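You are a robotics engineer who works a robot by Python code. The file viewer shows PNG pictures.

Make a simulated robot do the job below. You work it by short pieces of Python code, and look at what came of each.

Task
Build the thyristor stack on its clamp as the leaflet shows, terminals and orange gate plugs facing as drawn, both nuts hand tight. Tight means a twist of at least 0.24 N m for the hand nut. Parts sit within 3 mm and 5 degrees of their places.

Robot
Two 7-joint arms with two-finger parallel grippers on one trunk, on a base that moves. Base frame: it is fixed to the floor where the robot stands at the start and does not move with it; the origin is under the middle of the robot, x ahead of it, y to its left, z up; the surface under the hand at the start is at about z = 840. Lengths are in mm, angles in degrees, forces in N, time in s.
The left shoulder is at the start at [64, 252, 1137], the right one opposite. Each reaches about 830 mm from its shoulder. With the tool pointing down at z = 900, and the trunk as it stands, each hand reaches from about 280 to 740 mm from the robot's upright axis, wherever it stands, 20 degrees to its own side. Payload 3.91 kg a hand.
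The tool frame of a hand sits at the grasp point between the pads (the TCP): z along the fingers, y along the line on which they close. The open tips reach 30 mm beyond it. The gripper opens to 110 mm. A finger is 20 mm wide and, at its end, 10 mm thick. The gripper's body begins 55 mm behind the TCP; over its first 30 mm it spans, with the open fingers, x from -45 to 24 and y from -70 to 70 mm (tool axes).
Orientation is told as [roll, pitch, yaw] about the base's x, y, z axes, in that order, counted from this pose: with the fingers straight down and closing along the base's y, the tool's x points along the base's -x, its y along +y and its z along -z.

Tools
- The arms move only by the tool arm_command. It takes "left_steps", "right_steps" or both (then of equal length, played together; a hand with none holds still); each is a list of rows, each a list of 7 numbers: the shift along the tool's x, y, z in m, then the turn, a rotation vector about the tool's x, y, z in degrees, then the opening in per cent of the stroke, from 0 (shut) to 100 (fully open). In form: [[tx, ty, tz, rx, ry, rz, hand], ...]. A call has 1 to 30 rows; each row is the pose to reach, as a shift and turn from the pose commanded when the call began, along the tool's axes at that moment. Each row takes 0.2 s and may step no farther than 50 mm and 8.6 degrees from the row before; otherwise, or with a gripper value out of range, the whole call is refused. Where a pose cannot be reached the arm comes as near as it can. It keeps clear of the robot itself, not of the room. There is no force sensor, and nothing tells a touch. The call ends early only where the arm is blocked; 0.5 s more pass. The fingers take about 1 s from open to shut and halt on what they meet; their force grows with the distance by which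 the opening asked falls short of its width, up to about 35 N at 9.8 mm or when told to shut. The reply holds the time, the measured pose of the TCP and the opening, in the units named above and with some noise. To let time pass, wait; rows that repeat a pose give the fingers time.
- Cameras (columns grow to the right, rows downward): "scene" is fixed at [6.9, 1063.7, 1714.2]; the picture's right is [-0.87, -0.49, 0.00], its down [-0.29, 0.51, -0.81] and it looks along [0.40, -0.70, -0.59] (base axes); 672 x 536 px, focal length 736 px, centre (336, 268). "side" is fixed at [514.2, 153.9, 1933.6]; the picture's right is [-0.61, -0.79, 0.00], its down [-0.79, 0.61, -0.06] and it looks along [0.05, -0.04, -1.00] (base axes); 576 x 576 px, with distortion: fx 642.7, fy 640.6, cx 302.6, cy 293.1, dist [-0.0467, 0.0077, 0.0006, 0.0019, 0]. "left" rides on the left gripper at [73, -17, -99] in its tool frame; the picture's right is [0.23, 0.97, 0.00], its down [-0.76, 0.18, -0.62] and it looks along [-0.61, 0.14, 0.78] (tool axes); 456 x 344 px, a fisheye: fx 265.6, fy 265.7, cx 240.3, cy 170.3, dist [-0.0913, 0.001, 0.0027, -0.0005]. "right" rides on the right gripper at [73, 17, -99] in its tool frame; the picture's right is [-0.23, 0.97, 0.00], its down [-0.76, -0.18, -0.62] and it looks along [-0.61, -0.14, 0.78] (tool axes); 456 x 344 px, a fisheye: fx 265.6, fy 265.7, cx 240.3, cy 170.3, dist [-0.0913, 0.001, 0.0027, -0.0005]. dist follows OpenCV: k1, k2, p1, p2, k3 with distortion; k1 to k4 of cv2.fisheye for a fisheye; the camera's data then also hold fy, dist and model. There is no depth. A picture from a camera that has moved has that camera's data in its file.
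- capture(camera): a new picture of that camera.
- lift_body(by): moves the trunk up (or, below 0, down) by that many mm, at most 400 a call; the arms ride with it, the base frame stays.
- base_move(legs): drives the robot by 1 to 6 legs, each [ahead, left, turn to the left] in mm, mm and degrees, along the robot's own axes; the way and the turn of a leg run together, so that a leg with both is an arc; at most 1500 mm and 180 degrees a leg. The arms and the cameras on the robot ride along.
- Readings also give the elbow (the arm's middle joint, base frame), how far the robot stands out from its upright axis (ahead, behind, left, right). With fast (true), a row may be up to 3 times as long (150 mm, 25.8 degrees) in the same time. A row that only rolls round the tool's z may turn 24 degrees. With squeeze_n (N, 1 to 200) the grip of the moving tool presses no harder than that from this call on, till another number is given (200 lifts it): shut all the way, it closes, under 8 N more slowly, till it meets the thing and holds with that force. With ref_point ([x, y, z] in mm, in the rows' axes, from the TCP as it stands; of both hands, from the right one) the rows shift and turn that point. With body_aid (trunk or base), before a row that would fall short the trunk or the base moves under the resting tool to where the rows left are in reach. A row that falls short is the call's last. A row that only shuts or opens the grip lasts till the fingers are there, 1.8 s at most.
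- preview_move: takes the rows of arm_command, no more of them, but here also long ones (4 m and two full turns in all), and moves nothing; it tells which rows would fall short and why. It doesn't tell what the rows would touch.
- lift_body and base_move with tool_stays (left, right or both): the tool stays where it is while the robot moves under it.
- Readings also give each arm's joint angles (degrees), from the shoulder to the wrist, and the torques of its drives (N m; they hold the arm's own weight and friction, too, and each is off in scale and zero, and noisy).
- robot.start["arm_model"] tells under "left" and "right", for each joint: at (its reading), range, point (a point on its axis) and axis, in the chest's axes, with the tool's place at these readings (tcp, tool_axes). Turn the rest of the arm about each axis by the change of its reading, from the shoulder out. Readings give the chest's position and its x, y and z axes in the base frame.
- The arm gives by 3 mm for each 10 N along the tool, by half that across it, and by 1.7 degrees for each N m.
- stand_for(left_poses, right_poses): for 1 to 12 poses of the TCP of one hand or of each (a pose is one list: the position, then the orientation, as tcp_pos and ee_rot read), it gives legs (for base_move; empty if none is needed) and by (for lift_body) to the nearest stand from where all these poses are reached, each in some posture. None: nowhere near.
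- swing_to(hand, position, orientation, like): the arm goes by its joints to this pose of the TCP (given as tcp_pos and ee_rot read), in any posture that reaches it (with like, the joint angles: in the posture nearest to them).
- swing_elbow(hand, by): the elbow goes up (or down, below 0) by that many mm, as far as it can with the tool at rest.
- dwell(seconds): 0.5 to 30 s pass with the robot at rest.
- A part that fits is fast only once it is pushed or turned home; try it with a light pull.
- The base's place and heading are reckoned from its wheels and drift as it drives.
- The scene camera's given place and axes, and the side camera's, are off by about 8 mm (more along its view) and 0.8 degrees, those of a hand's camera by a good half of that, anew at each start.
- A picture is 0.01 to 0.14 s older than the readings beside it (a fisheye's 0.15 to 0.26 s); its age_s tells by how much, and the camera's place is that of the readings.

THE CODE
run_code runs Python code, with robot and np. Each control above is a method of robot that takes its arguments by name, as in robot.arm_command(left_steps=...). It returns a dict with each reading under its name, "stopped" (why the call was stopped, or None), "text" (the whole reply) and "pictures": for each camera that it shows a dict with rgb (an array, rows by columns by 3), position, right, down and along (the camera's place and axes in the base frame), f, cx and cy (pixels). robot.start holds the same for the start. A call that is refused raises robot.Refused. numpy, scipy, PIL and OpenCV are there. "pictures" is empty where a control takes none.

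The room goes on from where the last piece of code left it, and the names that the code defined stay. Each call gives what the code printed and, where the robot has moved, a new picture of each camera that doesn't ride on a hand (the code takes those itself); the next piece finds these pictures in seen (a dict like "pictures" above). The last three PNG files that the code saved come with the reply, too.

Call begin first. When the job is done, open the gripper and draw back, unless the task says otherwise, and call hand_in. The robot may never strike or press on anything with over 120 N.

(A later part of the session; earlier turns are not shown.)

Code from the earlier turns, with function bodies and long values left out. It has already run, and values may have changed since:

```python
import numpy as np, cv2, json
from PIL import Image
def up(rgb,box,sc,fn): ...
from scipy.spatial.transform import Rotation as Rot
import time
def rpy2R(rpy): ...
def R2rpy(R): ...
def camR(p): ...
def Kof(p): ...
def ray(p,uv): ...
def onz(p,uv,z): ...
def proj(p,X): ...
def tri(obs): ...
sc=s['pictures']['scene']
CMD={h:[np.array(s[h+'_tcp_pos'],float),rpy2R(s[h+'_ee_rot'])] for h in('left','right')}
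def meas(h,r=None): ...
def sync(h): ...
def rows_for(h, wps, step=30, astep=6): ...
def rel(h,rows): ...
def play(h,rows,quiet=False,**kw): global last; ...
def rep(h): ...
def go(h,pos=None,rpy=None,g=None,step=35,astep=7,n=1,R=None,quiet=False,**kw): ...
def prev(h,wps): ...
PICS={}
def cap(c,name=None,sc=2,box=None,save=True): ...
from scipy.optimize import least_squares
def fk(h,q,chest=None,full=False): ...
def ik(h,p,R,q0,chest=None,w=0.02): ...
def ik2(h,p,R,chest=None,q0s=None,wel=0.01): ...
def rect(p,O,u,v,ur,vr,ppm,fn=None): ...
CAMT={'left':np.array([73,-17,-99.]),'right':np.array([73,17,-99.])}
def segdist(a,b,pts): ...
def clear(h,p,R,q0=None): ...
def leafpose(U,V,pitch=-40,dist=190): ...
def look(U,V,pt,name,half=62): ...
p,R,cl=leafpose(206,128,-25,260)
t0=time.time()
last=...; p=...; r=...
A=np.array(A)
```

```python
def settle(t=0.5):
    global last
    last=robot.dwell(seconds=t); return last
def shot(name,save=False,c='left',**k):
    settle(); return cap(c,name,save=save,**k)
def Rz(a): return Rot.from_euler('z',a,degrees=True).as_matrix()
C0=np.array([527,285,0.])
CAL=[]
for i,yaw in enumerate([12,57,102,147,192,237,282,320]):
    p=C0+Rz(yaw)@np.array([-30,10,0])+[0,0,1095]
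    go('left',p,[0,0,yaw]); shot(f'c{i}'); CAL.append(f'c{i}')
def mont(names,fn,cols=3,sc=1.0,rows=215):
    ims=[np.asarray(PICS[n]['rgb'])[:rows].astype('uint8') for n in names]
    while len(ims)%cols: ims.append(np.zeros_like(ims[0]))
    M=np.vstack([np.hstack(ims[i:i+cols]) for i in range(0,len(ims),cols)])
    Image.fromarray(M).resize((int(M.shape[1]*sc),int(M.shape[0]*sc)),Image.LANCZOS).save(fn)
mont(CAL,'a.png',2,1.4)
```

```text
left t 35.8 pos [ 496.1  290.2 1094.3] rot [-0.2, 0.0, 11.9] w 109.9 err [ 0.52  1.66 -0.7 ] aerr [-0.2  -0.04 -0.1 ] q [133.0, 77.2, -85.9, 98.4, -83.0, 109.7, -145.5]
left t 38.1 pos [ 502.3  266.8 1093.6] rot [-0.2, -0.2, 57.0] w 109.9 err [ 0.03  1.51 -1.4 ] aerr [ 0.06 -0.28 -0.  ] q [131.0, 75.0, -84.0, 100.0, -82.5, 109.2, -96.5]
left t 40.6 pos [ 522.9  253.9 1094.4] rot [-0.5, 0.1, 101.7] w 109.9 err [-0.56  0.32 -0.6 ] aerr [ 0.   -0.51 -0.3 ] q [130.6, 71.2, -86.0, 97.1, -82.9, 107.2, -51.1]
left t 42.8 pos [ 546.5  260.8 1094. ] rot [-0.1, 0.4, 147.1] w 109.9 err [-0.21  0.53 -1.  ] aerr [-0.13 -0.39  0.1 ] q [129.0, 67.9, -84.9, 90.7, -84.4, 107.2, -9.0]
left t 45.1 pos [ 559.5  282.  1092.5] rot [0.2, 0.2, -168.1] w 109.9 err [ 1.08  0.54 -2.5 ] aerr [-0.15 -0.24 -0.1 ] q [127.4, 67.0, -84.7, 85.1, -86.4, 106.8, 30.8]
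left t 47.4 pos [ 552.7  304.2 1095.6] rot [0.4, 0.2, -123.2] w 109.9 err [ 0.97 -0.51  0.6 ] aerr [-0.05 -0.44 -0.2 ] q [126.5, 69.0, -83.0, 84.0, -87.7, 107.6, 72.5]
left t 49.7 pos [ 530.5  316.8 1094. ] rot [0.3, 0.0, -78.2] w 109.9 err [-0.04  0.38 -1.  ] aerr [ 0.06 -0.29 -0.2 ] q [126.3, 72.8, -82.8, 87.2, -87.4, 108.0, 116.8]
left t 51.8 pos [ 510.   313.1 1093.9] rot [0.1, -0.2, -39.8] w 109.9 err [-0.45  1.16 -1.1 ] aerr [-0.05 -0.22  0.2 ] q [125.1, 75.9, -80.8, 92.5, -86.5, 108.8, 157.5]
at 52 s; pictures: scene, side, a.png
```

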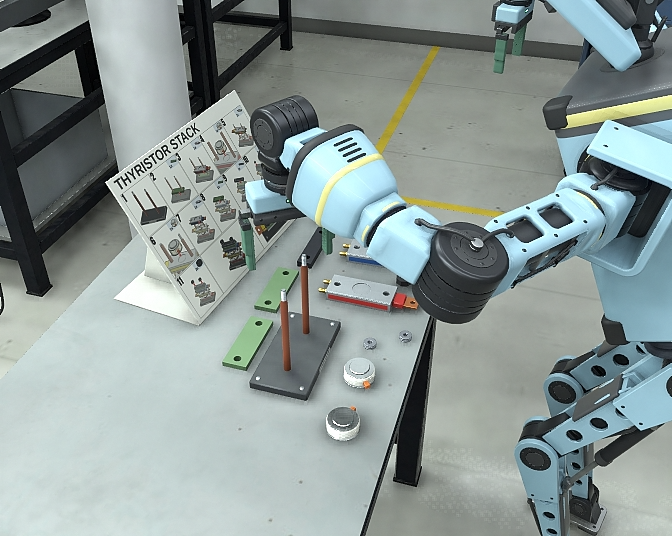

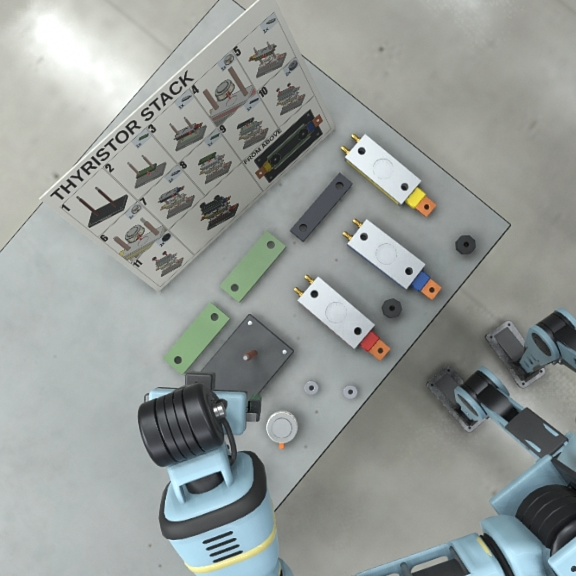

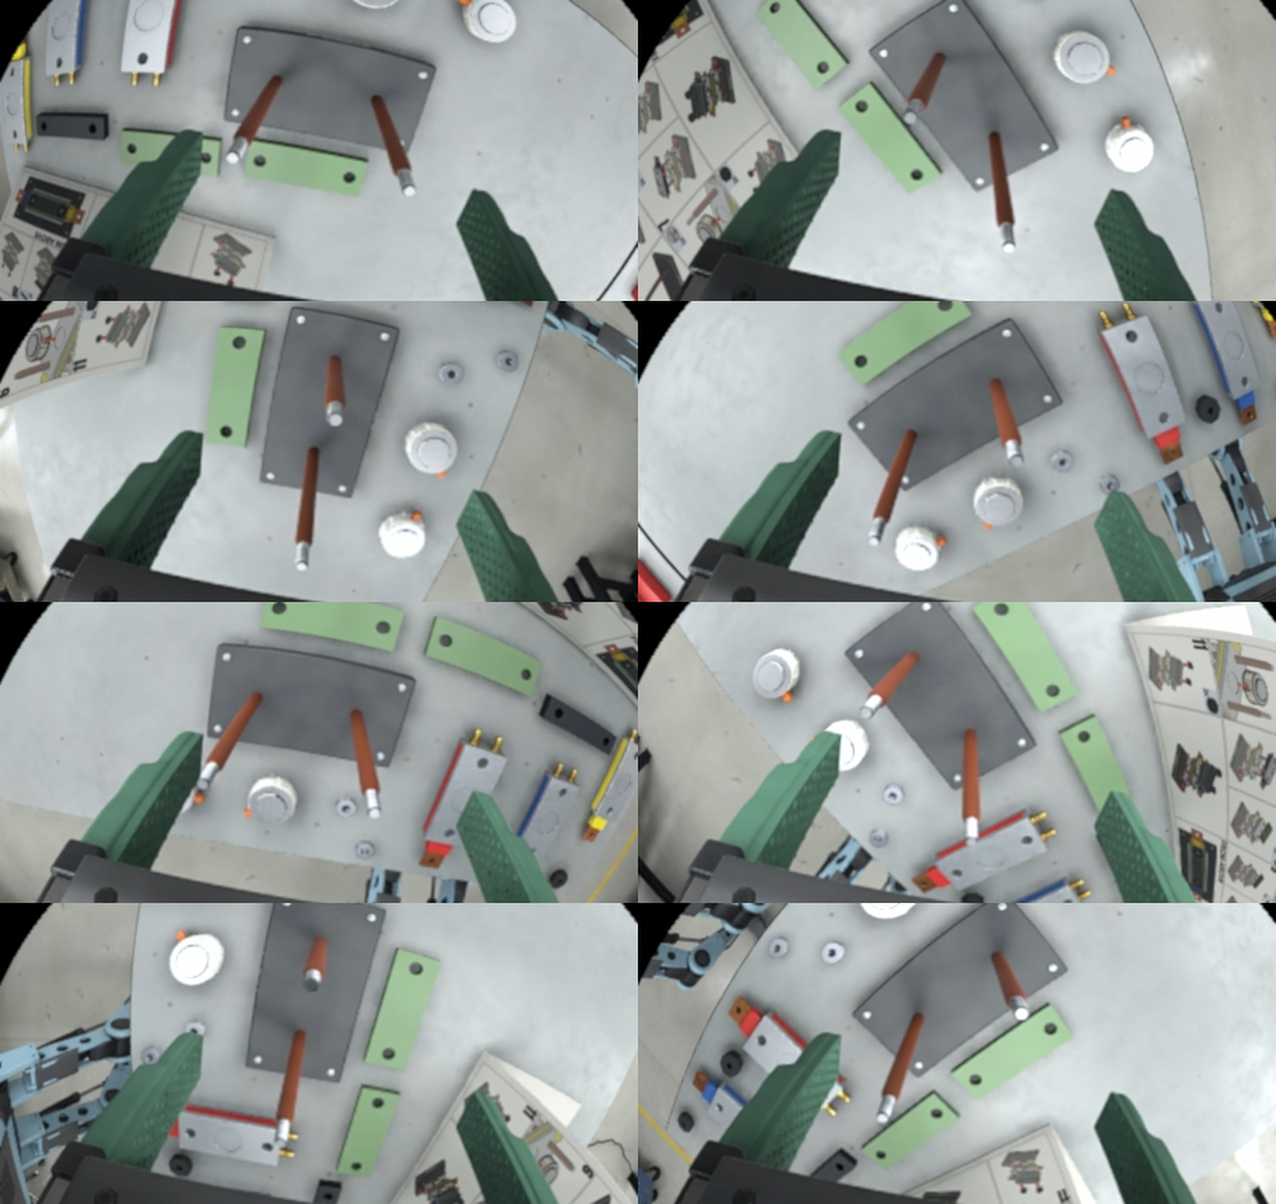

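```python
def viewpose(X,yaw,pitch,dist,ang=20,roll=0):
    R=rpy2R([roll,pitch,yaw]); d=R@np.array([-np.sin(np.radians(ang)),0.1,np.cos(np.radians(ang))]); d/=np.linalg.norm(d)
    return np.array(X)-d*dist-R@CAMT['left'],R
go('left',[527,285,1110],[0,0,192],quiet=True)
L=[(192,-15,400),(192,20,380),(102,20,380),(102,-22,430),(12,15,380),(12,-22,430)]
for yaw,pt,d in L:
    p,R=viewpose([527,285,860],yaw,pt,d); print(p,clear('left',p,R,[130,70,-85,95,-83,107,yaw-159]))
```

```text
[ 651.53  334.78 1109.3 ] ({'ik': 16, 'upper': 175, 'fore': 148, 'wr': 137, 'cam': 243}, array([ 129.,   31., -106.,   11.,  -82.,  112.,  -10.]), array([ 408.,  200., 1229.]))
[ 488.69  298.13 1120.12] ({'ik': 0, 'upper': 324, 'fore': 209, 'wr': 93, 'cam': 173}, array([132.,  87., -83., 112., -92.,  96.,  36.]), array([ 160.,  386., 1178.]))
[ 540.13  323.31 1120.12] ({'ik': 0, 'upper': 259, 'fore': 178, 'wr': 83, 'cam': 182}, array([127.,  73., -82.,  74., -72., 105., -70.]), array([ 238.,  364., 1192.]))
[ 589.96  112.8  1113.52] ({'ik': 0, 'upper': 219, 'fore': 189, 'wr': 145, 'cam': 250}, array([ 137.,   39., -102.,   87.,  -85.,  112.,  -35.]), array([ 372.,  244., 1262.]))
[ 543.    267.12 1122.15] ({'ik': 0, 'upper': 252, 'fore': 186, 'wr': 90, 'cam': 174}, array([ 145.,   58., -112.,   75.,  -69.,  112., -152.]), array([ 291.,  324., 1252.]))
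[ 354.8   222.04 1113.52] ({'ik': 6, 'upper': 379, 'fore': 285, 'wr': 181, 'cam': 287}, array([ 140.,  101.,  -80.,  141.,  -81.,  103., -129.]), array([  82.,  387., 1149.]))
at 56 s; pictures: scene, side
```

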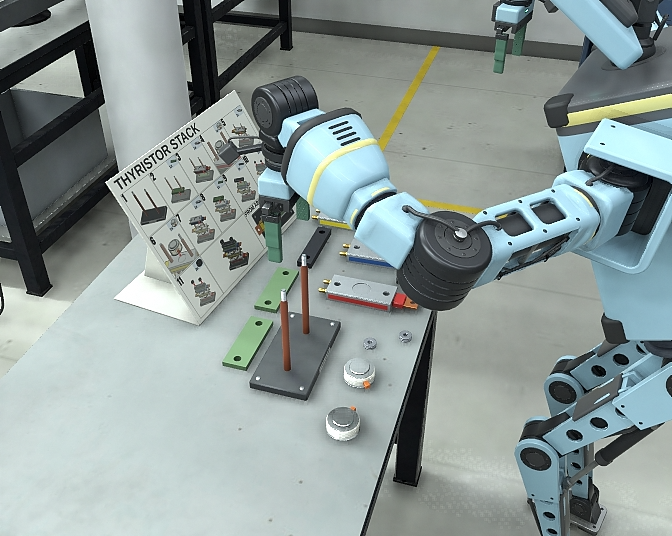

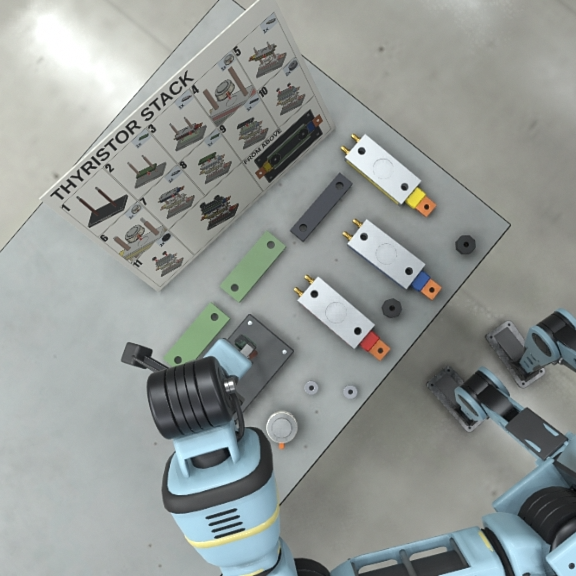

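```python
for i,(yaw,pt,d) in enumerate([(192,20,380),(102,20,380),(102,-17,410),(12,10,380),(12,-15,410)]):
    p,R=viewpose([527,285,860],yaw,pt,d); go('left',p,R=R); shot(f't{i}'); CAL.append(f't{i}')
go('left',[560,130,1110],[0,0,57]); shot('t5'); CAL.append('t5')
print(clear('left',np.array([575,130,980.]),rpy2R([0,0,102])))
mont(CAL[8:],'a.png',2,1.4)
```

```text
left t 57.5 pos [ 488.2  298.6 1121. ] rot [0.2, 20.1, -168.3] w 109.9 err [-0.49  0.47  0.88] aerr [-0.16 -0.14 -0.37] q [120.1, 87.2, -70.7, 111.8, -92.2, 96.6, 35.3]
left t 60.9 pos [ 540.7  323.7 1118.9] rot [-0.1, 20.2, 101.8] w 109.9 err [ 0.57  0.39 -1.22] aerr [-0.18 -0.13 -0.17] q [115.7, 72.1, -66.1, 74.4, -76.0, 108.2, -69.9]
left t 63.1 pos [ 580.1  147.1 1111.7] rot [-0.4, -17.1, 102.1] w 109.9 err [-0.69  0.71 -0.78] aerr [ 0.18 -0.35 -0.02] q [128.3, 47.2, -87.3, 90.2, -91.2, 116.4, -37.4]
left t 66.8 pos [ 520.9  263.7 1121.3] rot [0.0, 9.8, 11.8] w 109.9 err [ 0.29  1.34 -0.9 ] aerr [ 0.04 -0.2  -0.2 ] q [131.8, 66.1, -88.1, 86.2, -78.0, 116.3, -144.8]
left t 68.8 pos [ 397.7  232.4 1114.7] rot [0.0, -15.4, 11.7] w 109.9 err [ 0.6  -0.66 -2.75] aerr [ 0.08 -0.39 -0.3 ] q [134.1, 93.5, -79.4, 131.6, -82.5, 103.4, -130.1]
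left t 71.2 pos [ 559.   129.9 1110.4] rot [-0.1, -0.2, 57.2] w 109.9 err [-1.  -0.1  0.4] aerr [ 0.11 -0.19  0.2 ] q [126.5, 55.2, -82.6, 97.1, -80.9, 106.2, -79.2]
({'ik': 0, 'upper': 165, 'fore': 76, 'wr': 42, 'cam': 162}, array([114.,  56., -88.,  98., -90.,  92., -36.]), array([ 327.,  314., 1161.]))
at 72 s; pictures: scene, side, a.png
```

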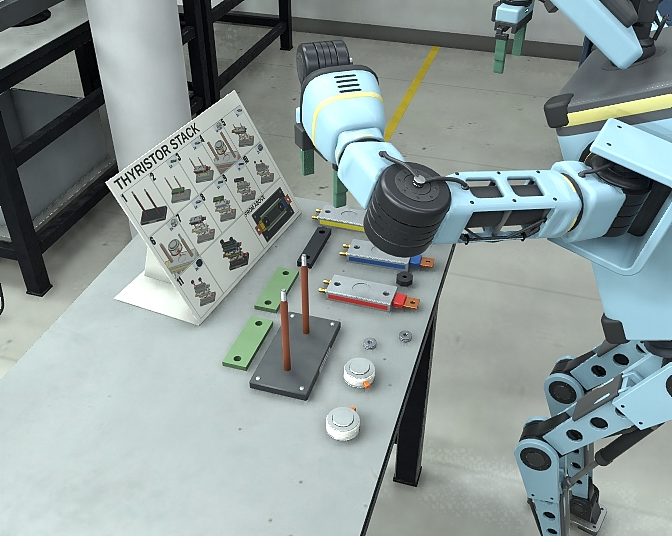

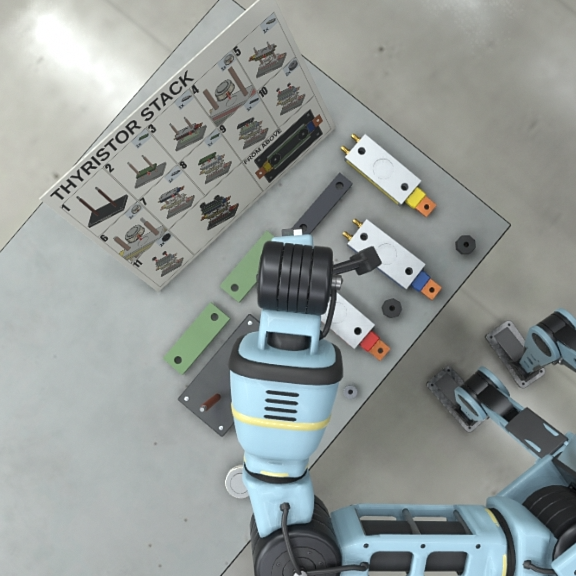

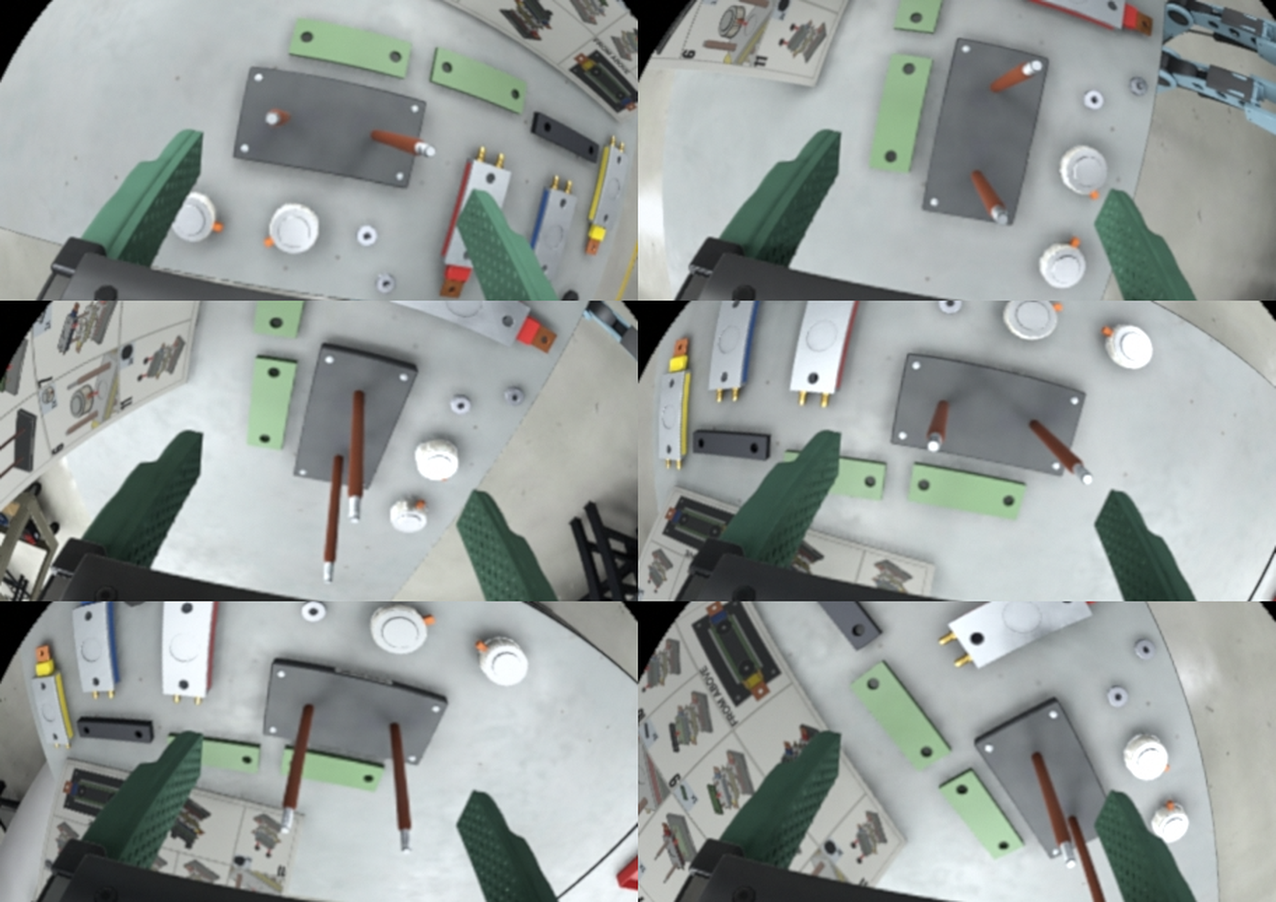

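```python
def mp(x,y,idx,sc=1.4): # montage px -> image px
    return ((x+.5)/sc-.5-(idx%2)*456,(y+.5)/sc-.5-(idx//2)*215)
c2,c4,t0,t1=[PICS[k] for k in('c2','c4','t0','t1')]
F0={}
F0['sBR']=tri([(c2,mp(299,323,2)),(c4,mp(402,687,4)),(t0,mp(415,108,0))])
F0['sFR']=tri([(c2,mp(384,336,2)),(c4,mp(386,754,4)),(t0,mp(399,176,0))])
F0['sBL']=tri([(c2,mp(271,476,2)),(c4,mp(226,657,4)),(t0,mp(258,77,0))])
F0['sFL']=tri([(c2,mp(342,488,2)),(t0,mp(246,149,0))])
F0['g1R']=tri([(c2,mp(238,342,2)),(c4,mp(383,627,4)),(t0,mp(395,56,0))])
F0['g1L']=tri([(c2,mp(225,431,2)),(t0,mp(306,36,0))])
F0['g2L']=tri([(c4,mp(444,636,4)),(t0,mp(445,67,0)),(t1,mp(916,17,1))])
F0['g2R']=tri([(c4,mp(525,674,4)),(t0,mp(514,93,0))])
F0['rodR']=tri([(c2,mp(334,420,2)),(c4,mp(374,813,4)),(t0,mp(430,150,0))])
F0['rodL']=tri([(c2,mp(302,565,2)),(t0,mp(271,118,0)),(t1,mp(1000,216,1))])
for k,v_ in F0.items(): print(k,v_)
```

```text
sBR (array([576.82, 220.5 , 852.96]), [array([-0.7,  0.4]), array([-0.1, -0.7]), array([0.4, 1.2])])
sFR (array([500.99, 199.5 , 842.7 ]), [array([-0.9, -0.3]), array([-1.9, -0.7]), array([1.6, 1.3])])
sBL (array([539.53, 386.36, 848.03]), [array([-0.3,  0.9]), array([ 0.5, -1.2]), array([0.4, 1.3])])
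sFL (array([463.5 , 368.51, 844.72]), [array([-0.1, -0. ]), array([-0. ,  0.1])])
g1R (array([624.46, 261.6 , 838.8 ]), [array([0.2, 1.2]), array([ 0.5, -1.5]), array([0.8, 1.2])])
g1L (array([606.59, 362.12, 829.86]), [array([-0.3, -0. ]), array([-0.1,  0.2])])
g2L (array([646.19, 199.78, 828.14]), [array([1.6, 0.1]), array([1.5, 1.4]), array([-1.3,  2.7])])
g2R (array([659.31, 119.23, 858.77]), [array([-0.9, -0.5]), array([0.8, 0.3])])
rodR (array([ 530.5 ,  244.03, 1020.18]), [array([-3.2,  0.8]), array([ 0.7, -1.2]), array([0. , 3.4])])
rodL (array([ 509.22,  338.14, 1019.62]), [array([-2.2, -0.9]), array([2.7, 3.6]), array([-1.4,  3.5])])
at 72 s; pictures: none, as the robot has not moved
```

```python
from scipy import ndimage as ndi
DEL={'left':np.zeros(6),'right':np.zeros(6)}
def fix(p,d=None):
    d=DEL.get(p.get('cam'),np.zeros(6)) if d is None else d
    R=camR(p); q=dict(p); q['position']=np.array(p['position'])+R@d[:3]
    R2=R@Rot.from_rotvec(np.radians(d[3:6])).as_matrix(); q['right'],q['down'],q['along']=R2.T; q['cam']='fixed'
    return q
def blob(p,X,rad,bright,search=5):
    # centre of a round flat blob, found in the picture rectified to its plane
    ppm=4; W=rad*1.6+search
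    im=rect(p,np.array(X,float),np.array([1,0,0.]),np.array([0,1,0.]),(-W,W),(-W,W),ppm).astype(float)
    g=im[...,1] if not bright else im.mean(2)
    if not bright: g=-g
    gs=ndi.gaussian_filter(g,rad*ppm*0.5)-ndi.gaussian_filter(g,rad*ppm*1.2)
    n=g.shape[0]; yy,xx=np.mgrid[:g.shape[0],:g.shape[1]]; xs=xx/ppm-W; ys=W-yy/ppm
    gs[np.hypot(xs,ys)>search]=-1e9
    i,j=np.unravel_index(gs.argmax(),gs.shape); c=np.array([xs[i,j],ys[i,j]])
    for it in range(4):
        r=np.hypot(xs-c[0],ys-c[1]); ring=(r>rad*1.35)&(r<rad*1.65); bg=np.median(g[ring]); sdv=g[ring].std()
        fg=np.percentile(g[r<rad*0.8],30 if not bright else 60)
        w=np.clip((g-bg)/(fg-bg+1e-6)*2-0.5,0,1)*(r<rad*1.45)
        if w.sum()<1: return None
        c=np.array([(w*xs).sum(),(w*ys).sum()])/w.sum()
    ar=np.sqrt(w.sum()/np.pi)/ppm
    return proj(p,np.array(X)+[c[0],c[1],0]),ar,sdv/(fg-bg+1e-6),fg-bg
PT={'sBR':[577,220,850],'sFR':[502,201,850],'sBL':[539,386,850],'sFL':[464,367,850],'g1R':[624,262,845],'g1L':[603,356,845],'g2L':[641,203,845],'g2R':[662,110,845]}
PT={k:np.array(v_,float) for k,v_ in PT.items()}
def visible(uv): return 8<uv[0]<448 and 6<uv[1]<190
def detect(names,search):
    O=[]
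    for n in names:
        p=fix(PICS[n])
        for k,X in PT.items():
            uv=proj(p,X)
            if not visible(uv): continue
            b=blob(p,X,4.2 if k[0]=='s' else 7,k[0]=='s',search)
            if b is None: continue
            lo,hi=(3,5.5) if k[0]=='s' else (5.8,8.2)
            if lo<b[1]<hi and b[2]<0.2 and b[3]>30: O.append((n,k,b[0],b[1]))
    return O
def bundle(O,f_scale=0.5):
    ks=list(PT)
    def f(x):
        P={n:fix(PICS[n],x[:6]) for n in set(o[0] for o in O)}
        return np.concatenate([proj(P[n],x[6+3*ks.index(k):9+3*ks.index(k)])-uv for n,k,uv,_ in O])
    o=least_squares(f,np.r_[DEL['left'],np.concatenate([PT[k] for k in ks])],loss='soft_l1',f_scale=f_scale)
    DEL['left']=o.x[:6]
    for i,k in enumerate(ks): PT[k]=o.x[6+3*i:9+3*i]
    print('n',len(O),'rms',np.sqrt((o.fun**2).mean()),'del',o.x[:6]); return o
for srch in (9,4,3):
    O=detect(CAL,srch); o=bundle(O)
print(PT)
res=o.fun.reshape(-1,2)
for n in CAL:
    ii=[i for i,a in enumerate(O) if a[0]==n]; print(n,len(ii),res[ii].mean(0),res[ii].std(0))
print('sd',np.sqrt(np.diag(np.linalg.inv(o.jac.T@o.jac)))[:9]*0.3)
print({k:np.mean([a[3] for a in O if a[1]==k]).round(2) for k in PT})
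```

```text
n 89 rms 0.407497702823307 del [-4.81  2.29  3.05 -0.23  0.95  0.29]
n 88 rms 0.4094488000956674 del [-4.75  2.3   3.03 -0.23  0.94  0.29]
n 88 rms 0.40950543576606313 del [-4.75  2.3   3.03 -0.23  0.94  0.29]
{'sBR': array([573.24, 219.14, 859.2 ]), 'sFR': array([499.32, 202.55, 859.11]), 'sBL': array([537.2 , 380.66, 860.29]), 'sFL': array([463.23, 364.2 , 859.2 ]), 'g1R': array([618.24, 260.72, 853.24]), 'g1L': array([597.9 , 354.21, 852.99]), 'g2L': array([637.04, 203.57, 853.18]), 'g2R': array([657.82, 109.61, 852.58])}
c0 6 [0.99 0.5 ] [0.31 0.1 ]
c1 6 [-0.18  0.15] [0.14 0.15]
c2 6 [ 0.01 -0.19] [0.1  0.13]
c3 5 [-0.16  0.27] [0.1  0.14]
c4 7 [-0.28 -0.09] [0.2 0.1]
c5 5 [-0.75 -0.33] [0.09 0.11]
c6 7 [-0.05 -0.06] [0.1 0.2]
c7 7 [-0.07 -0.03] [0.18 0.13]
t0 8 [0.51 0.28] [0.1  0.18]
t1 5 [ 0.06 -0.71] [0.13 0.11]
t2 6 [ 0.85 -0.47] [0.22 0.25]
t3 7 [ 0.14 -0.01] [0.17 0.05]
t4 6 [-0.21  0.15] [0.2  0.08]
t5 7 [-0.38  0.14] [0.16 0.23]
sd [0.74 0.87 0.73 0.11 0.11 0.11 0.2  0.21 0.59]
{'sBR': np.float64(3.73), 'sFR': np.float64(3.71), 'sBL': np.float64(3.84), 'sFL': np.float64(3.81), 'g1R': np.float64(6.52), 'g1L': np.float64(6.5), 'g2L': np.float64(6.52), 'g2R': np.float64(6.57)}
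at 72 s; pictures: none, as the robot has not moved
```

```python
def shot(name,save=False,c='left',t=0.5,**k):
    settle(t); p=cap(c,name,save=save,**k); p['q']=np.array(last[c+'_joint angles']); p['rd']=last; return p
def resid(n):
    O=detect([n],3); p=fix(PICS[n]); r=np.array([proj(p,PT[k])-uv for _,k,uv,_ in O]); return r.mean(0),r.std(0),len(r)
P0=np.array([523,254,1095.])
for i,d in enumerate([(0,0,0),(25,0,0),(-25,0,0),(0,25,0),(0,-25,0),(0,0,25)]):
    go('left',P0+d,[0,0,102],quiet=True); go('left',P0,quiet=True)
    e0=meas('left')[0]-P0
    shot(f'b{i}'); e1=meas('left')[0]-P0; r1=resid(f'b{i}')
    shot(f'bb{i}',t=1.5); e2=meas('left')[0]-P0; r2=resid(f'bb{i}')
    print(d,e0,e1,e2,last['left_ee_rot'],r1[0],r2[0],last['chest position'])
```

```text
(0, 0, 0) [-0.5  1.6 -0.9] [-0.5  1.4 -0.8] [-0.5  1.4 -0.8] [-0.2, 0.0, 101.9] [-0.34  0.25] [-0.31  0.21] [97.8, -197.2, 1168.2]
(25, 0, 0) [-0.1  0.5 -2.1] [-0.7  0.2 -1.6] [-0.6  0.2 -1.6] [-0.2, -0.1, 102.0] [0.19 0.92] [0.25 0.92] [97.7, -198.1, 1168.6]
(-25, 0, 0) [ 0.7 -0.6 -1.7] [ 1.  -0.6 -1.8] [ 1.2 -0.7 -2. ] [-0.2, 0.0, 101.8] [0.21 0.8 ] [0.32 0.96] [97.7, -198.1, 1168.6]
(0, 25, 0) [ 3.3  1.3 -1.9] [ 3.2  1.3 -1.8] [ 3.2  1.5 -1.8] [-0.2, 0.1, 101.8] [ 0.12 -0.73] [ 0.16 -0.78] [97.7, -198.1, 1168.6]
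(0, -25, 0) [ 0.8 -1.  -2.5] [ 0.8 -0.9 -2.6] [ 0.8 -0.9 -2.6] [-0.2, 0.0, 101.8] [-0.3   1.03] [-0.29  0.86] [97.7, -198.1, 1168.6]
(0, 0, 25) [ 1.4  1.3 -1. ] [ 1.2  1.1 -0.9] [ 1.3  1.  -0.9] [-0.2, 0.1, 101.8] [-0.53  0.42] [-0.33  0.42] [97.7, -198.1, 1168.6]
at 92 s; pictures: scene, side
```

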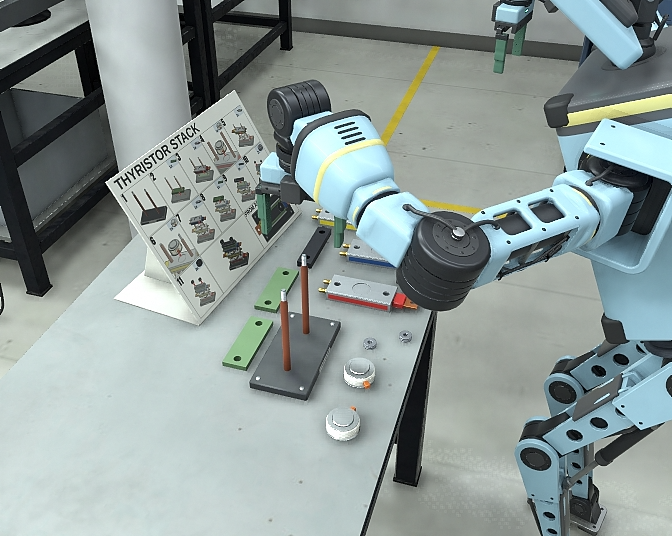

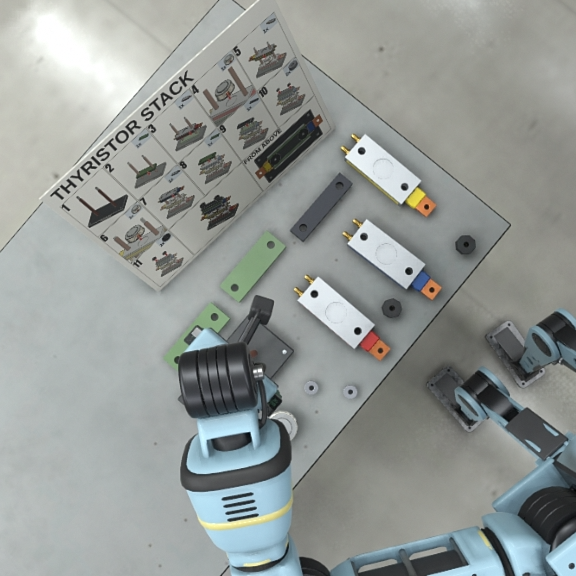

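```python
CAL2=CAL+[f'bb{i}' for i in range(6)]
def fixw(p,w,d=None):
    # mount fix, then a world-frame correction w (shift, turn about the TCP)
    q=fix(p,d); c=p['tcp'][0]; Rw=Rot.from_rotvec(np.radians(w[3:6])).as_matrix()
    q['position']=c+Rw@(q['position']-c)+w[:3]; R=Rw@camR(q); q['right'],q['down'],q['along']=R.T
    return q
O=detect(CAL2,3); ks=list(PT)
def f(x):
    d=x[:6];X=x[6:6+3*len(ks)].reshape(-1,3);W=x[6+3*len(ks):].reshape(-1,6)
    P={n:fixw(PICS[n],W[i],d) for i,n in enumerate(CAL2)}
    r=np.concatenate([proj(P[n],X[ks.index(k)])-uv for n,k,uv,_ in O])/0.15
    return np.r_[r,(W[:,:3]/0.6).ravel(),(W[:,3:]/0.08).ravel(),(X[:4,2]-X[:4,2].mean())/0.1,(X[4:,2]-X[4:,2].mean())/0.1,d[:3]/4,d[3:]/0.5]
x0=np.r_[DEL['left'],np.concatenate([PT[k] for k in ks]),np.zeros(6*len(CAL2))]
o=least_squares(f,x0,loss='soft_l1',f_scale=2)
x=o.x; print(x[:6],np.sqrt(np.diag(np.linalg.inv(o.jac.T@o.jac)))[:9]); DEL['left']=x[:6].copy()
for i,k in enumerate(ks): PT[k]=x[6+3*i:9+3*i].copy()
W=x[6+3*len(ks):].reshape(-1,6); print(PT); print(W.std(0), np.sqrt((o.fun[:2*len(O)]**2).mean())*0.15)
FP={n:fixw(PICS[n],W[i]) for i,n in enumerate(CAL2)}
print([np.linalg.norm(PT[a]-PT[b]).round(2) for a,b in[('sBR','sBL'),('sFR','sFL'),('sBR','sFR'),('sBL','sFL'),('g1R','g1L'),('g2R','g2L')]])
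CEN=np.mean([PT[k] for k in ks[:4]],0); ax=PT['sBL']-PT['sBR']+PT['sFL']-PT['sFR']; PSI=np.degrees(np.arctan2(ax[1],ax[0])); print(CEN,PSI)
def samp(p,uv,ch=None):
    im=np.asarray(p['rgb']).astype(float); uv=np.asarray(uv)
    return np.stack([ndi.map_coordinates(im[...,c],[uv[...,1],uv[...,0]],order=3,mode='nearest') for c in range(3)],-1)
def rodedges(p,xy,zs,r0):
    out=[]
    for z in zs:
        X=np.array([xy[0],xy[1],z]); d=X-p['position']; 
        if np.hypot(*d[:2])<40: continue
        t=np.cross([0,0,1],d); t/=np.linalg.norm(t)
        ss=np.arange(-r0-5,r0+5.01,0.1); uv=proj(p,X+ss[:,None]*t)
        if not(visible(uv[0]) and visible(uv[-1])): continue
        c=samp(p,uv); g=c[:,2]  # blue: low on the brown sleeve
        if not(c[len(ss)//2,0]>c[len(ss)//2,2]*1.5): continue
        if min(g[:8].mean(),g[-8:].mean())<80 or abs(g[:8].mean()-g[-8:].mean())>25: continue
        e=[]
        for sg in(-1,1):
            m=(ss*sg>r0-3.5); gg=np.gradient(g)*sg; i=np.argmax(np.where(m,gg,-1e9)); e.append(ss[i])
        out.append((X,t,(e[0]+e[1])/2,(e[1]-e[0]),np.linalg.norm(d)))
    return out
ea=np.array([np.cos(np.radians(PSI)),np.sin(np.radians(PSI)),0])
for nm,sg in(('R',-1),('L',1)):
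    xy=(CEN+sg*48*ea)[:2]; E=[]
    for n in CAL2: E+=rodedges(FP[n],xy,np.arange(880,1005,8),5.5)
    A=np.array([[t[0],t[1],t[0]*(X[2]-950)/100,t[1]*(X[2]-950)/100] for X,t,c,w,d in E]);b=np.array([e[2] for e in E])
    oo=least_squares(lambda y:A@y-b,np.zeros(4),loss='soft_l1',f_scale=0.2)
    print(nm,xy,oo.x,len(E),oo.fun.std(),'dia',np.median([e[3] for e in E]),np.median([e[3] for e in E if e[4]<240]))
```

```text
[-2.48  2.94  2.74 -0.14  0.71 -0.06] [0.56 0.98 1.67 0.06 0.15 0.18 0.38 0.35 1.28]
{'sBR': array([573.55, 218.92, 858.86]), 'sFR': array([499.56, 202.12, 858.79]), 'sBL': array([536.99, 380.79, 858.96]), 'sFL': array([462.91, 364.06, 858.88]), 'g1R': array([618.59, 260.82, 852.41]), 'g1L': array([597.88, 354.28, 852.35]), 'g2L': array([637.68, 203.36, 852.39]), 'g2R': array([658.87, 109.87, 852.41])}
[0.36 0.64 0.41 0.04 0.03 0.06] 0.07115409247544889
[np.float64(165.95), np.float64(166.04), np.float64(75.87), np.float64(75.95), np.float64(95.73), np.float64(95.86)]
[518.25 291.47 858.87] 102.73968594856672
R [528.83 244.66] [-0.61 -0.38 -0.09 -0.  ] 268 0.284576127937417 dia 10.899999999999963 10.999999999999961
L [507.66 338.29] [-0.58 -0.54 -0.07  0.33] 256 0.28529718567732 dia 10.799999999999962 10.849999999999962
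at 92 s; pictures: none, as the robot has not moved
```

```python
RODS=[np.array([507.1,337.8]),np.array([528.2,244.3])]
RC=(RODS[0]+RODS[1])/2
YAW=PSI-90
p,R=viewpose([RC[0],RC[1],1015],YAW,-50,205,ang=22); print(p,clear('left',p,R,[130,80,-85,115,-83,80,-140]))
tips=[p+R@np.array([a,b,30]) for a in(-10,10) for b in(-65,-55,55,65)]; print(np.array(tips))
go('left',[480,280,1120],[0,0,YAW])
prev('left',[(p+[0,0,60],R2rpy(R)),(p,R2rpy(R))])
```

```text
[ 448.92  272.03 1070.32] ({'ik': 2, 'upper': 397, 'fore': 199, 'wr': 83, 'cam': 167}, array([ 130.,  109.,  -95.,  141., -121.,   65., -130.]), array([  37.,  378., 1137.]))
[[ 491.94  215.11 1058.7 ]
 [ 489.73  224.87 1058.7 ]
 [ 465.47  332.16 1058.7 ]
 [ 463.27  341.91 1058.7 ]
 [ 479.4   212.28 1043.38]
 [ 477.19  222.03 1043.38]
 [ 452.93  329.32 1043.38]
 [ 450.73  339.08 1043.38]]
left t 95.3 pos [ 479.   280.  1119.2] rot [0.0, -0.3, 12.4] w 109.9 err [-1.   0.  -0.8] aerr [ 0.07 -0.29 -0.34] q [119.2, 77.4, -69.5, 101.4, -83.8, 114.2, -142.1]
every row is in reach
at 95 s; pictures: scene, side
```

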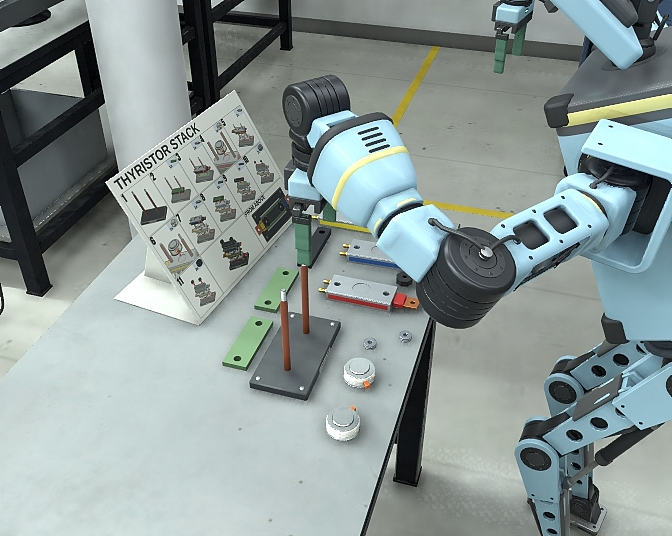

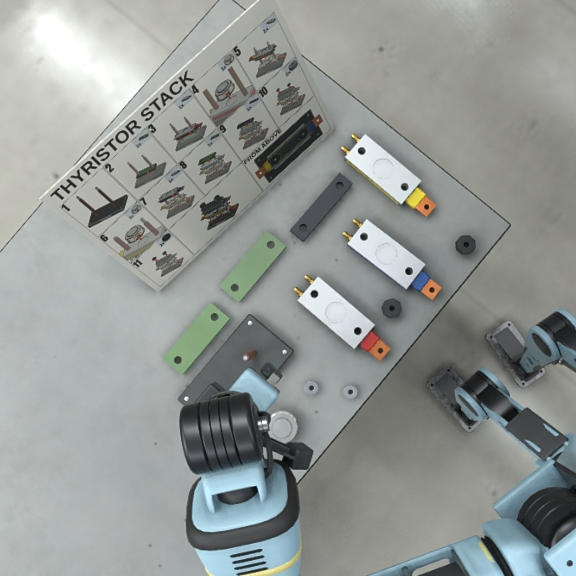

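```python
p,R=viewpose([RC[0],RC[1],1012],YAW,-42,185,ang=22); print(p,clear('left',p,R,[130,80,-85,115,-83,80,-140]))
tips=np.array([p+R@np.array([a,b,30]) for a in(-10,10) for b in(-65,-55,55,65)]); print(tips[:,2].min())
go('left',p+[0,0,50],R=R); go('left',p,R=R); P=shot('rt0',save=True)
ea=np.array([np.cos(np.radians(PSI)),np.sin(np.radians(PSI)),0]); ez=np.array([0,0,1.]); ef=np.array([-ea[1],ea[0],0])
print(ea,ef)
im=rect(fix(P),np.r_[RC,0],-ea,ez,(-70,70),(985,1045),8,'a.png')
```

```text
[ 474.11  279.76 1067.97] ({'ik': 0, 'upper': 374, 'fore': 178, 'wr': 62, 'cam': 144}, array([ 127.,  102.,  -90.,  133., -114.,   70., -133.]), array([  78.,  386., 1152.]))
1038.985730635499
left t 97.1 pos [ 475.5  280.5 1116.9] rot [-0.2, -42.3, 12.8] w 109.9 err [ 1.39  0.74 -1.07] aerr [-0.08 -0.33 -0.07] q [115.2, 100.1, -69.2, 131.0, -105.5, 75.2, -134.9]
left t 98.1 pos [ 474.3  280.5 1065.1] rot [-0.2, -42.3, 12.7] w 109.9 err [ 0.19  0.74 -2.87] aerr [-0.08 -0.33 -0.17] q [115.7, 102.3, -81.0, 133.5, -113.7, 67.4, -131.6]
[-0.22  0.98  0.  ] [-0.98 -0.22  0.  ]
at 99 s; pictures: scene, side, rt0.png, a.png
```

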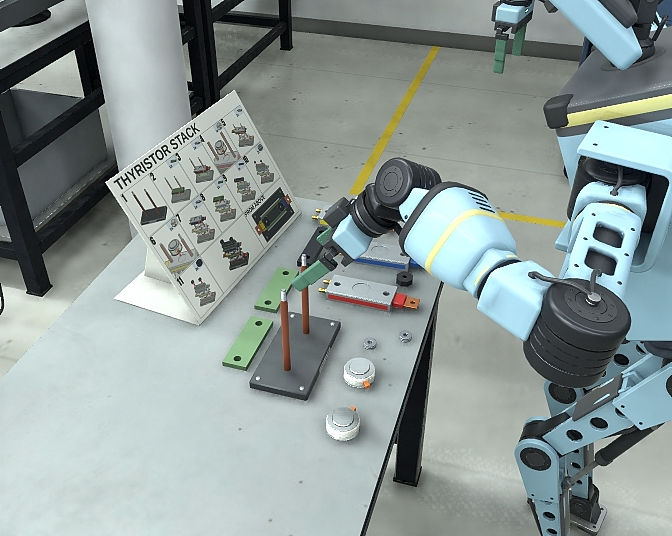

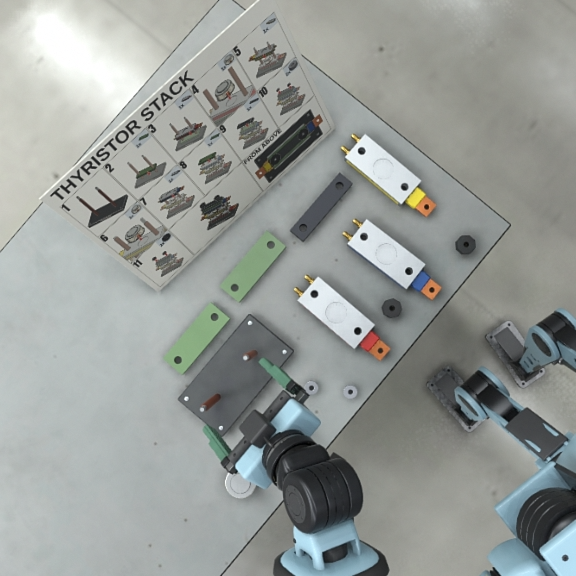

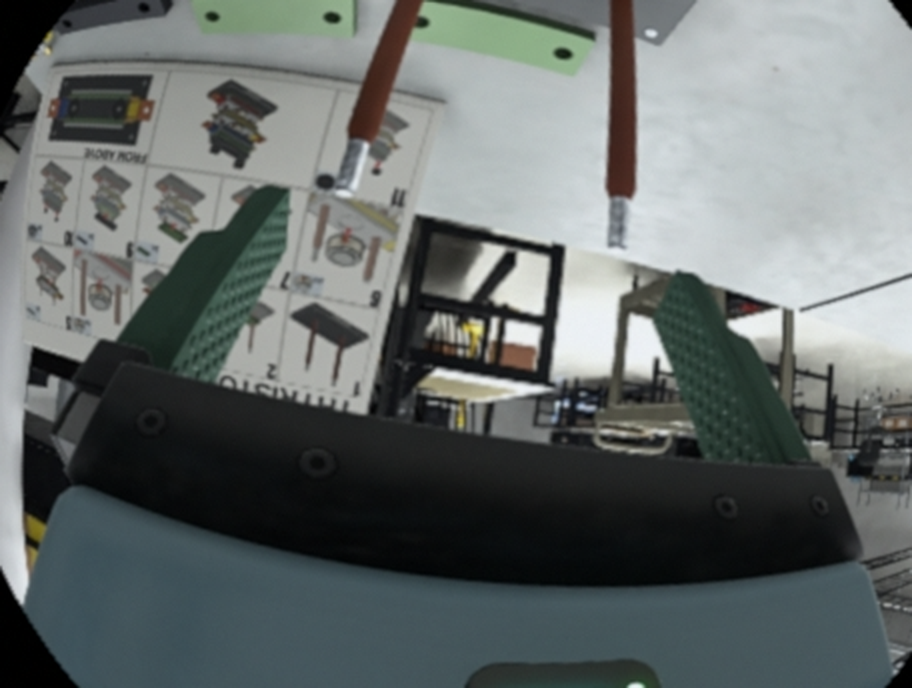

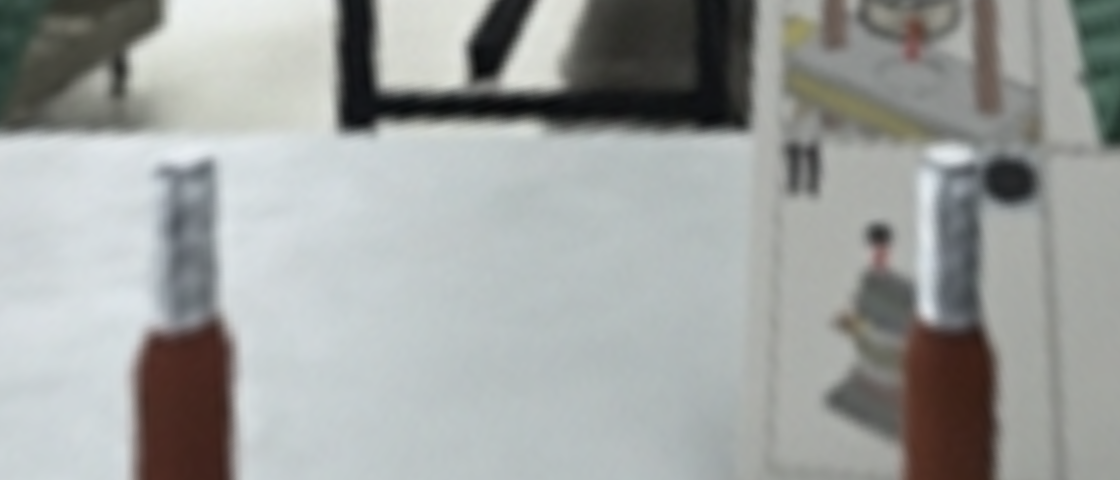

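```python
go('left',CMD['left'][0]+[0,0,70])
go('left',[480,280,1170],[0,0,YAW])
Pt=np.array([400,440,1200.]); d=Pt+[50,-80,100]-sc['position']; d/=np.linalg.norm(d)
zt=np.array([0,0,-1.]); zt-=d*(zt@d); zt/=np.linalg.norm(zt)
for sg in(-1,1):
    yt=sg*d; R=np.array([np.cross(yt,zt),yt,zt]).T; print(R2rpy(R),clear('left',Pt,R,[130,80,-85,115,-83,80,-140 if sg<0 else 40]))
```

```text
left t 99.4 pos [ 472.2  279.3 1134.3] rot [-0.1, -42.2, 12.7] w 109.9 err [-1.91 -0.46 -3.67] aerr [-0.03 -0.21 -0.11] q [119.4, 98.9, -70.1, 130.2, -103.8, 78.6, -135.8]
left t 101.1 pos [ 479.   279.6 1168.5] rot [-0.3, -0.1, 12.3] w 109.9 err [-1.  -0.4 -1.5] aerr [-0.27 -0.16 -0.44] q [143.6, 74.6, -90.1, 96.4, -78.1, 116.4, -143.1]
[26.48  0.   32.2 ] ({'ik': 0, 'upper': 396, 'fore': 272, 'wr': 186, 'cam': 251}, array([  26.,  131.,   -9.,   89.,  -73.,   97., -155.]), array([ 142.,  310., 1373.]))
[ -26.48    0.   -147.8 ] ({'ik': 0, 'upper': 396, 'fore': 272, 'wr': 186, 'cam': 257}, array([ 26., 131.,  -9.,  89., -73.,  97.,  25.]), array([ 142.,  310., 1373.]))
at 101 s; pictures: scene, side
```

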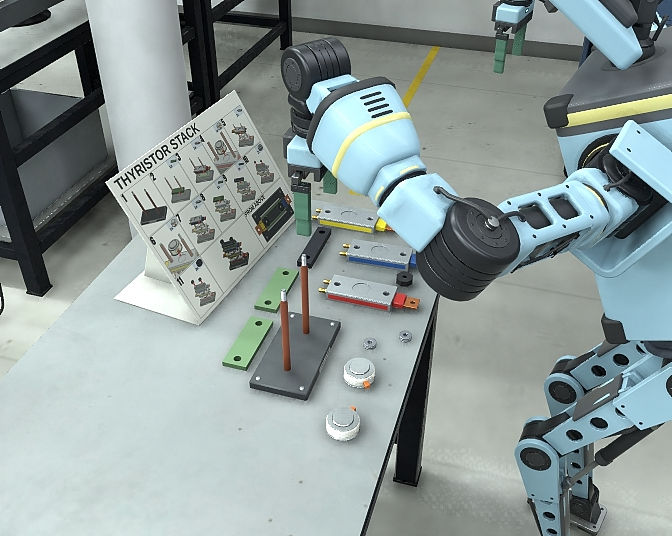

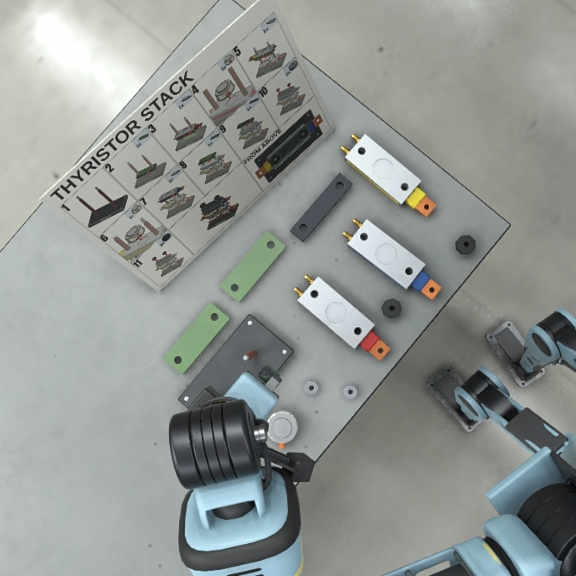

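```python
RT=np.array([480,-230,1090.])
def lookpose(c,X,roll,ang=22):
    d=np.array(X,float)-c; d/=np.linalg.norm(d)
    dt=np.array([-np.sin(np.radians(ang)),0.1,np.cos(np.radians(ang))]); dt/=np.linalg.norm(dt)
    a=np.array([0,0,-1.]); a-=d*(a@d); a/=np.linalg.norm(a); a=Rot.from_rotvec(d*np.radians(roll)).apply(a)
    at=np.array([1,0,0.]); at-=dt*(at@dt); at/=np.linalg.norm(at)
    R=np.array([d,a,np.cross(d,a)]).T@np.array([dt,at,np.cross(dt,at)])
    return c-R@CAMT['left'],R
for roll in(0,90,180,-90):
    p,R=lookpose(np.array([480,50,1170.]),RT+[0,0,70],roll)
    q,e,m,el=ik2('left',p,R,None,[[130,60,-85,100,-83,60,q7] for q7 in(-120,0,120)]); print(roll,p,R2rpy(R),q.round(),round(e,1),round(m),el)
```

```text
0 [ 486.29  -71.25 1196.06] [ -6.16 -66.07 -90.  ] [128.  59. -87. 112. -28.  55. 128.] 0.0 32 [ 306.06  326.38 1206.34]
90 [ 449.63  -70.39 1171.99] [  81.95    0.76 -158.13] [ 98.  74. -62. 141. -79.  19.  85.] 0.0 3 [ 231.67  368.28 1138.1 ]
180 [ 473.71  -69.08 1135.36] [173.84  70.16 -90.  ] [  70.   63.  -54.  125.   10.   32. -110.] 0.0 19 [ 251.42  340.99 1049.33]
-90 [ 510.37  -69.94 1159.43] [-94.26   0.76 -21.87] [  70.   29.  -21.   98.  -44.   82. -141.] 0.0 31 [347.57 208.8  971.29]
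at 101 s; pictures: none, as the robot has not moved
```

```python
go('left',[500,150,1150],[0,0,140]); go('left',[500,100,1150],[0,0,268])
p,R=lookpose(np.array([480,50,1170.]),RT+[0,0,70],0); go('left',p+[0,40,0],R=R); 
sync('right'); go('right',RT,[0,0,0]); go('left',p)
P=shot('gA',save=True)
Rr=meas('right'); print(Rr)
im=rect(fix(P),Rr[0],Rr[1][:,0],-Rr[1][:,2],(-100,130),(-45,200),4.5,'a.png')
```

```text
left t 105.3 pos [ 501.   150.  1149.7] rot [-0.2, 0.1, 139.9] w 109.9 err [ 1.   0.  -0.3] aerr [ 0.09 -0.21 -0.1 ] q [149.5, 62.5, -102.3, 106.1, -69.5, 103.5, 4.1]
left t 109.5 pos [ 498.6  100.2 1149.7] rot [0.2, 0.2, -92.1] w 109.9 err [-1.4  0.2 -0.3] aerr [ 0.19 -0.21 -0.1 ] q [155.2, 55.9, -109.8, 108.1, -64.9, 97.0, 137.8]
left t 111.9 pos [ 486.3  -30.  1197.3] rot [-5.2, -65.9, -90.7] w 109.9 err [0.01 1.25 1.24] aerr [ 0.17 -0.39  0.17] q [133.2, 64.6, -93.7, 110.5, -23.3, 59.1, 121.1]
right t 114.0 pos [ 481.2 -233.2 1089.9] rot [-0.4, 0.0, -0.2] w 109.9 err [ 1.2 -3.2 -0.1] aerr [-0.4  0.  -0.2] q [129.3, 19.8, -87.2, 104.3, -74.3, 94.4, -94.4]
left t 114.9 pos [ 485.3  -69.4 1195.5] rot [-5.2, -66.1, -90.9] w 109.9 err [-0.99  1.85 -0.56] aerr [-0.03 -0.39 -0.03] q [132.2, 59.9, -93.3, 112.3, -24.8, 53.0, 123.8]
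(array([ 480.8, -231.7, 1090.1]), array([[-1.,  0.,  0.],
       [ 0.,  1., -0.],
       [-0., -0., -1.]]))
at 115 s; pictures: scene, side, gA.png, a.png
```

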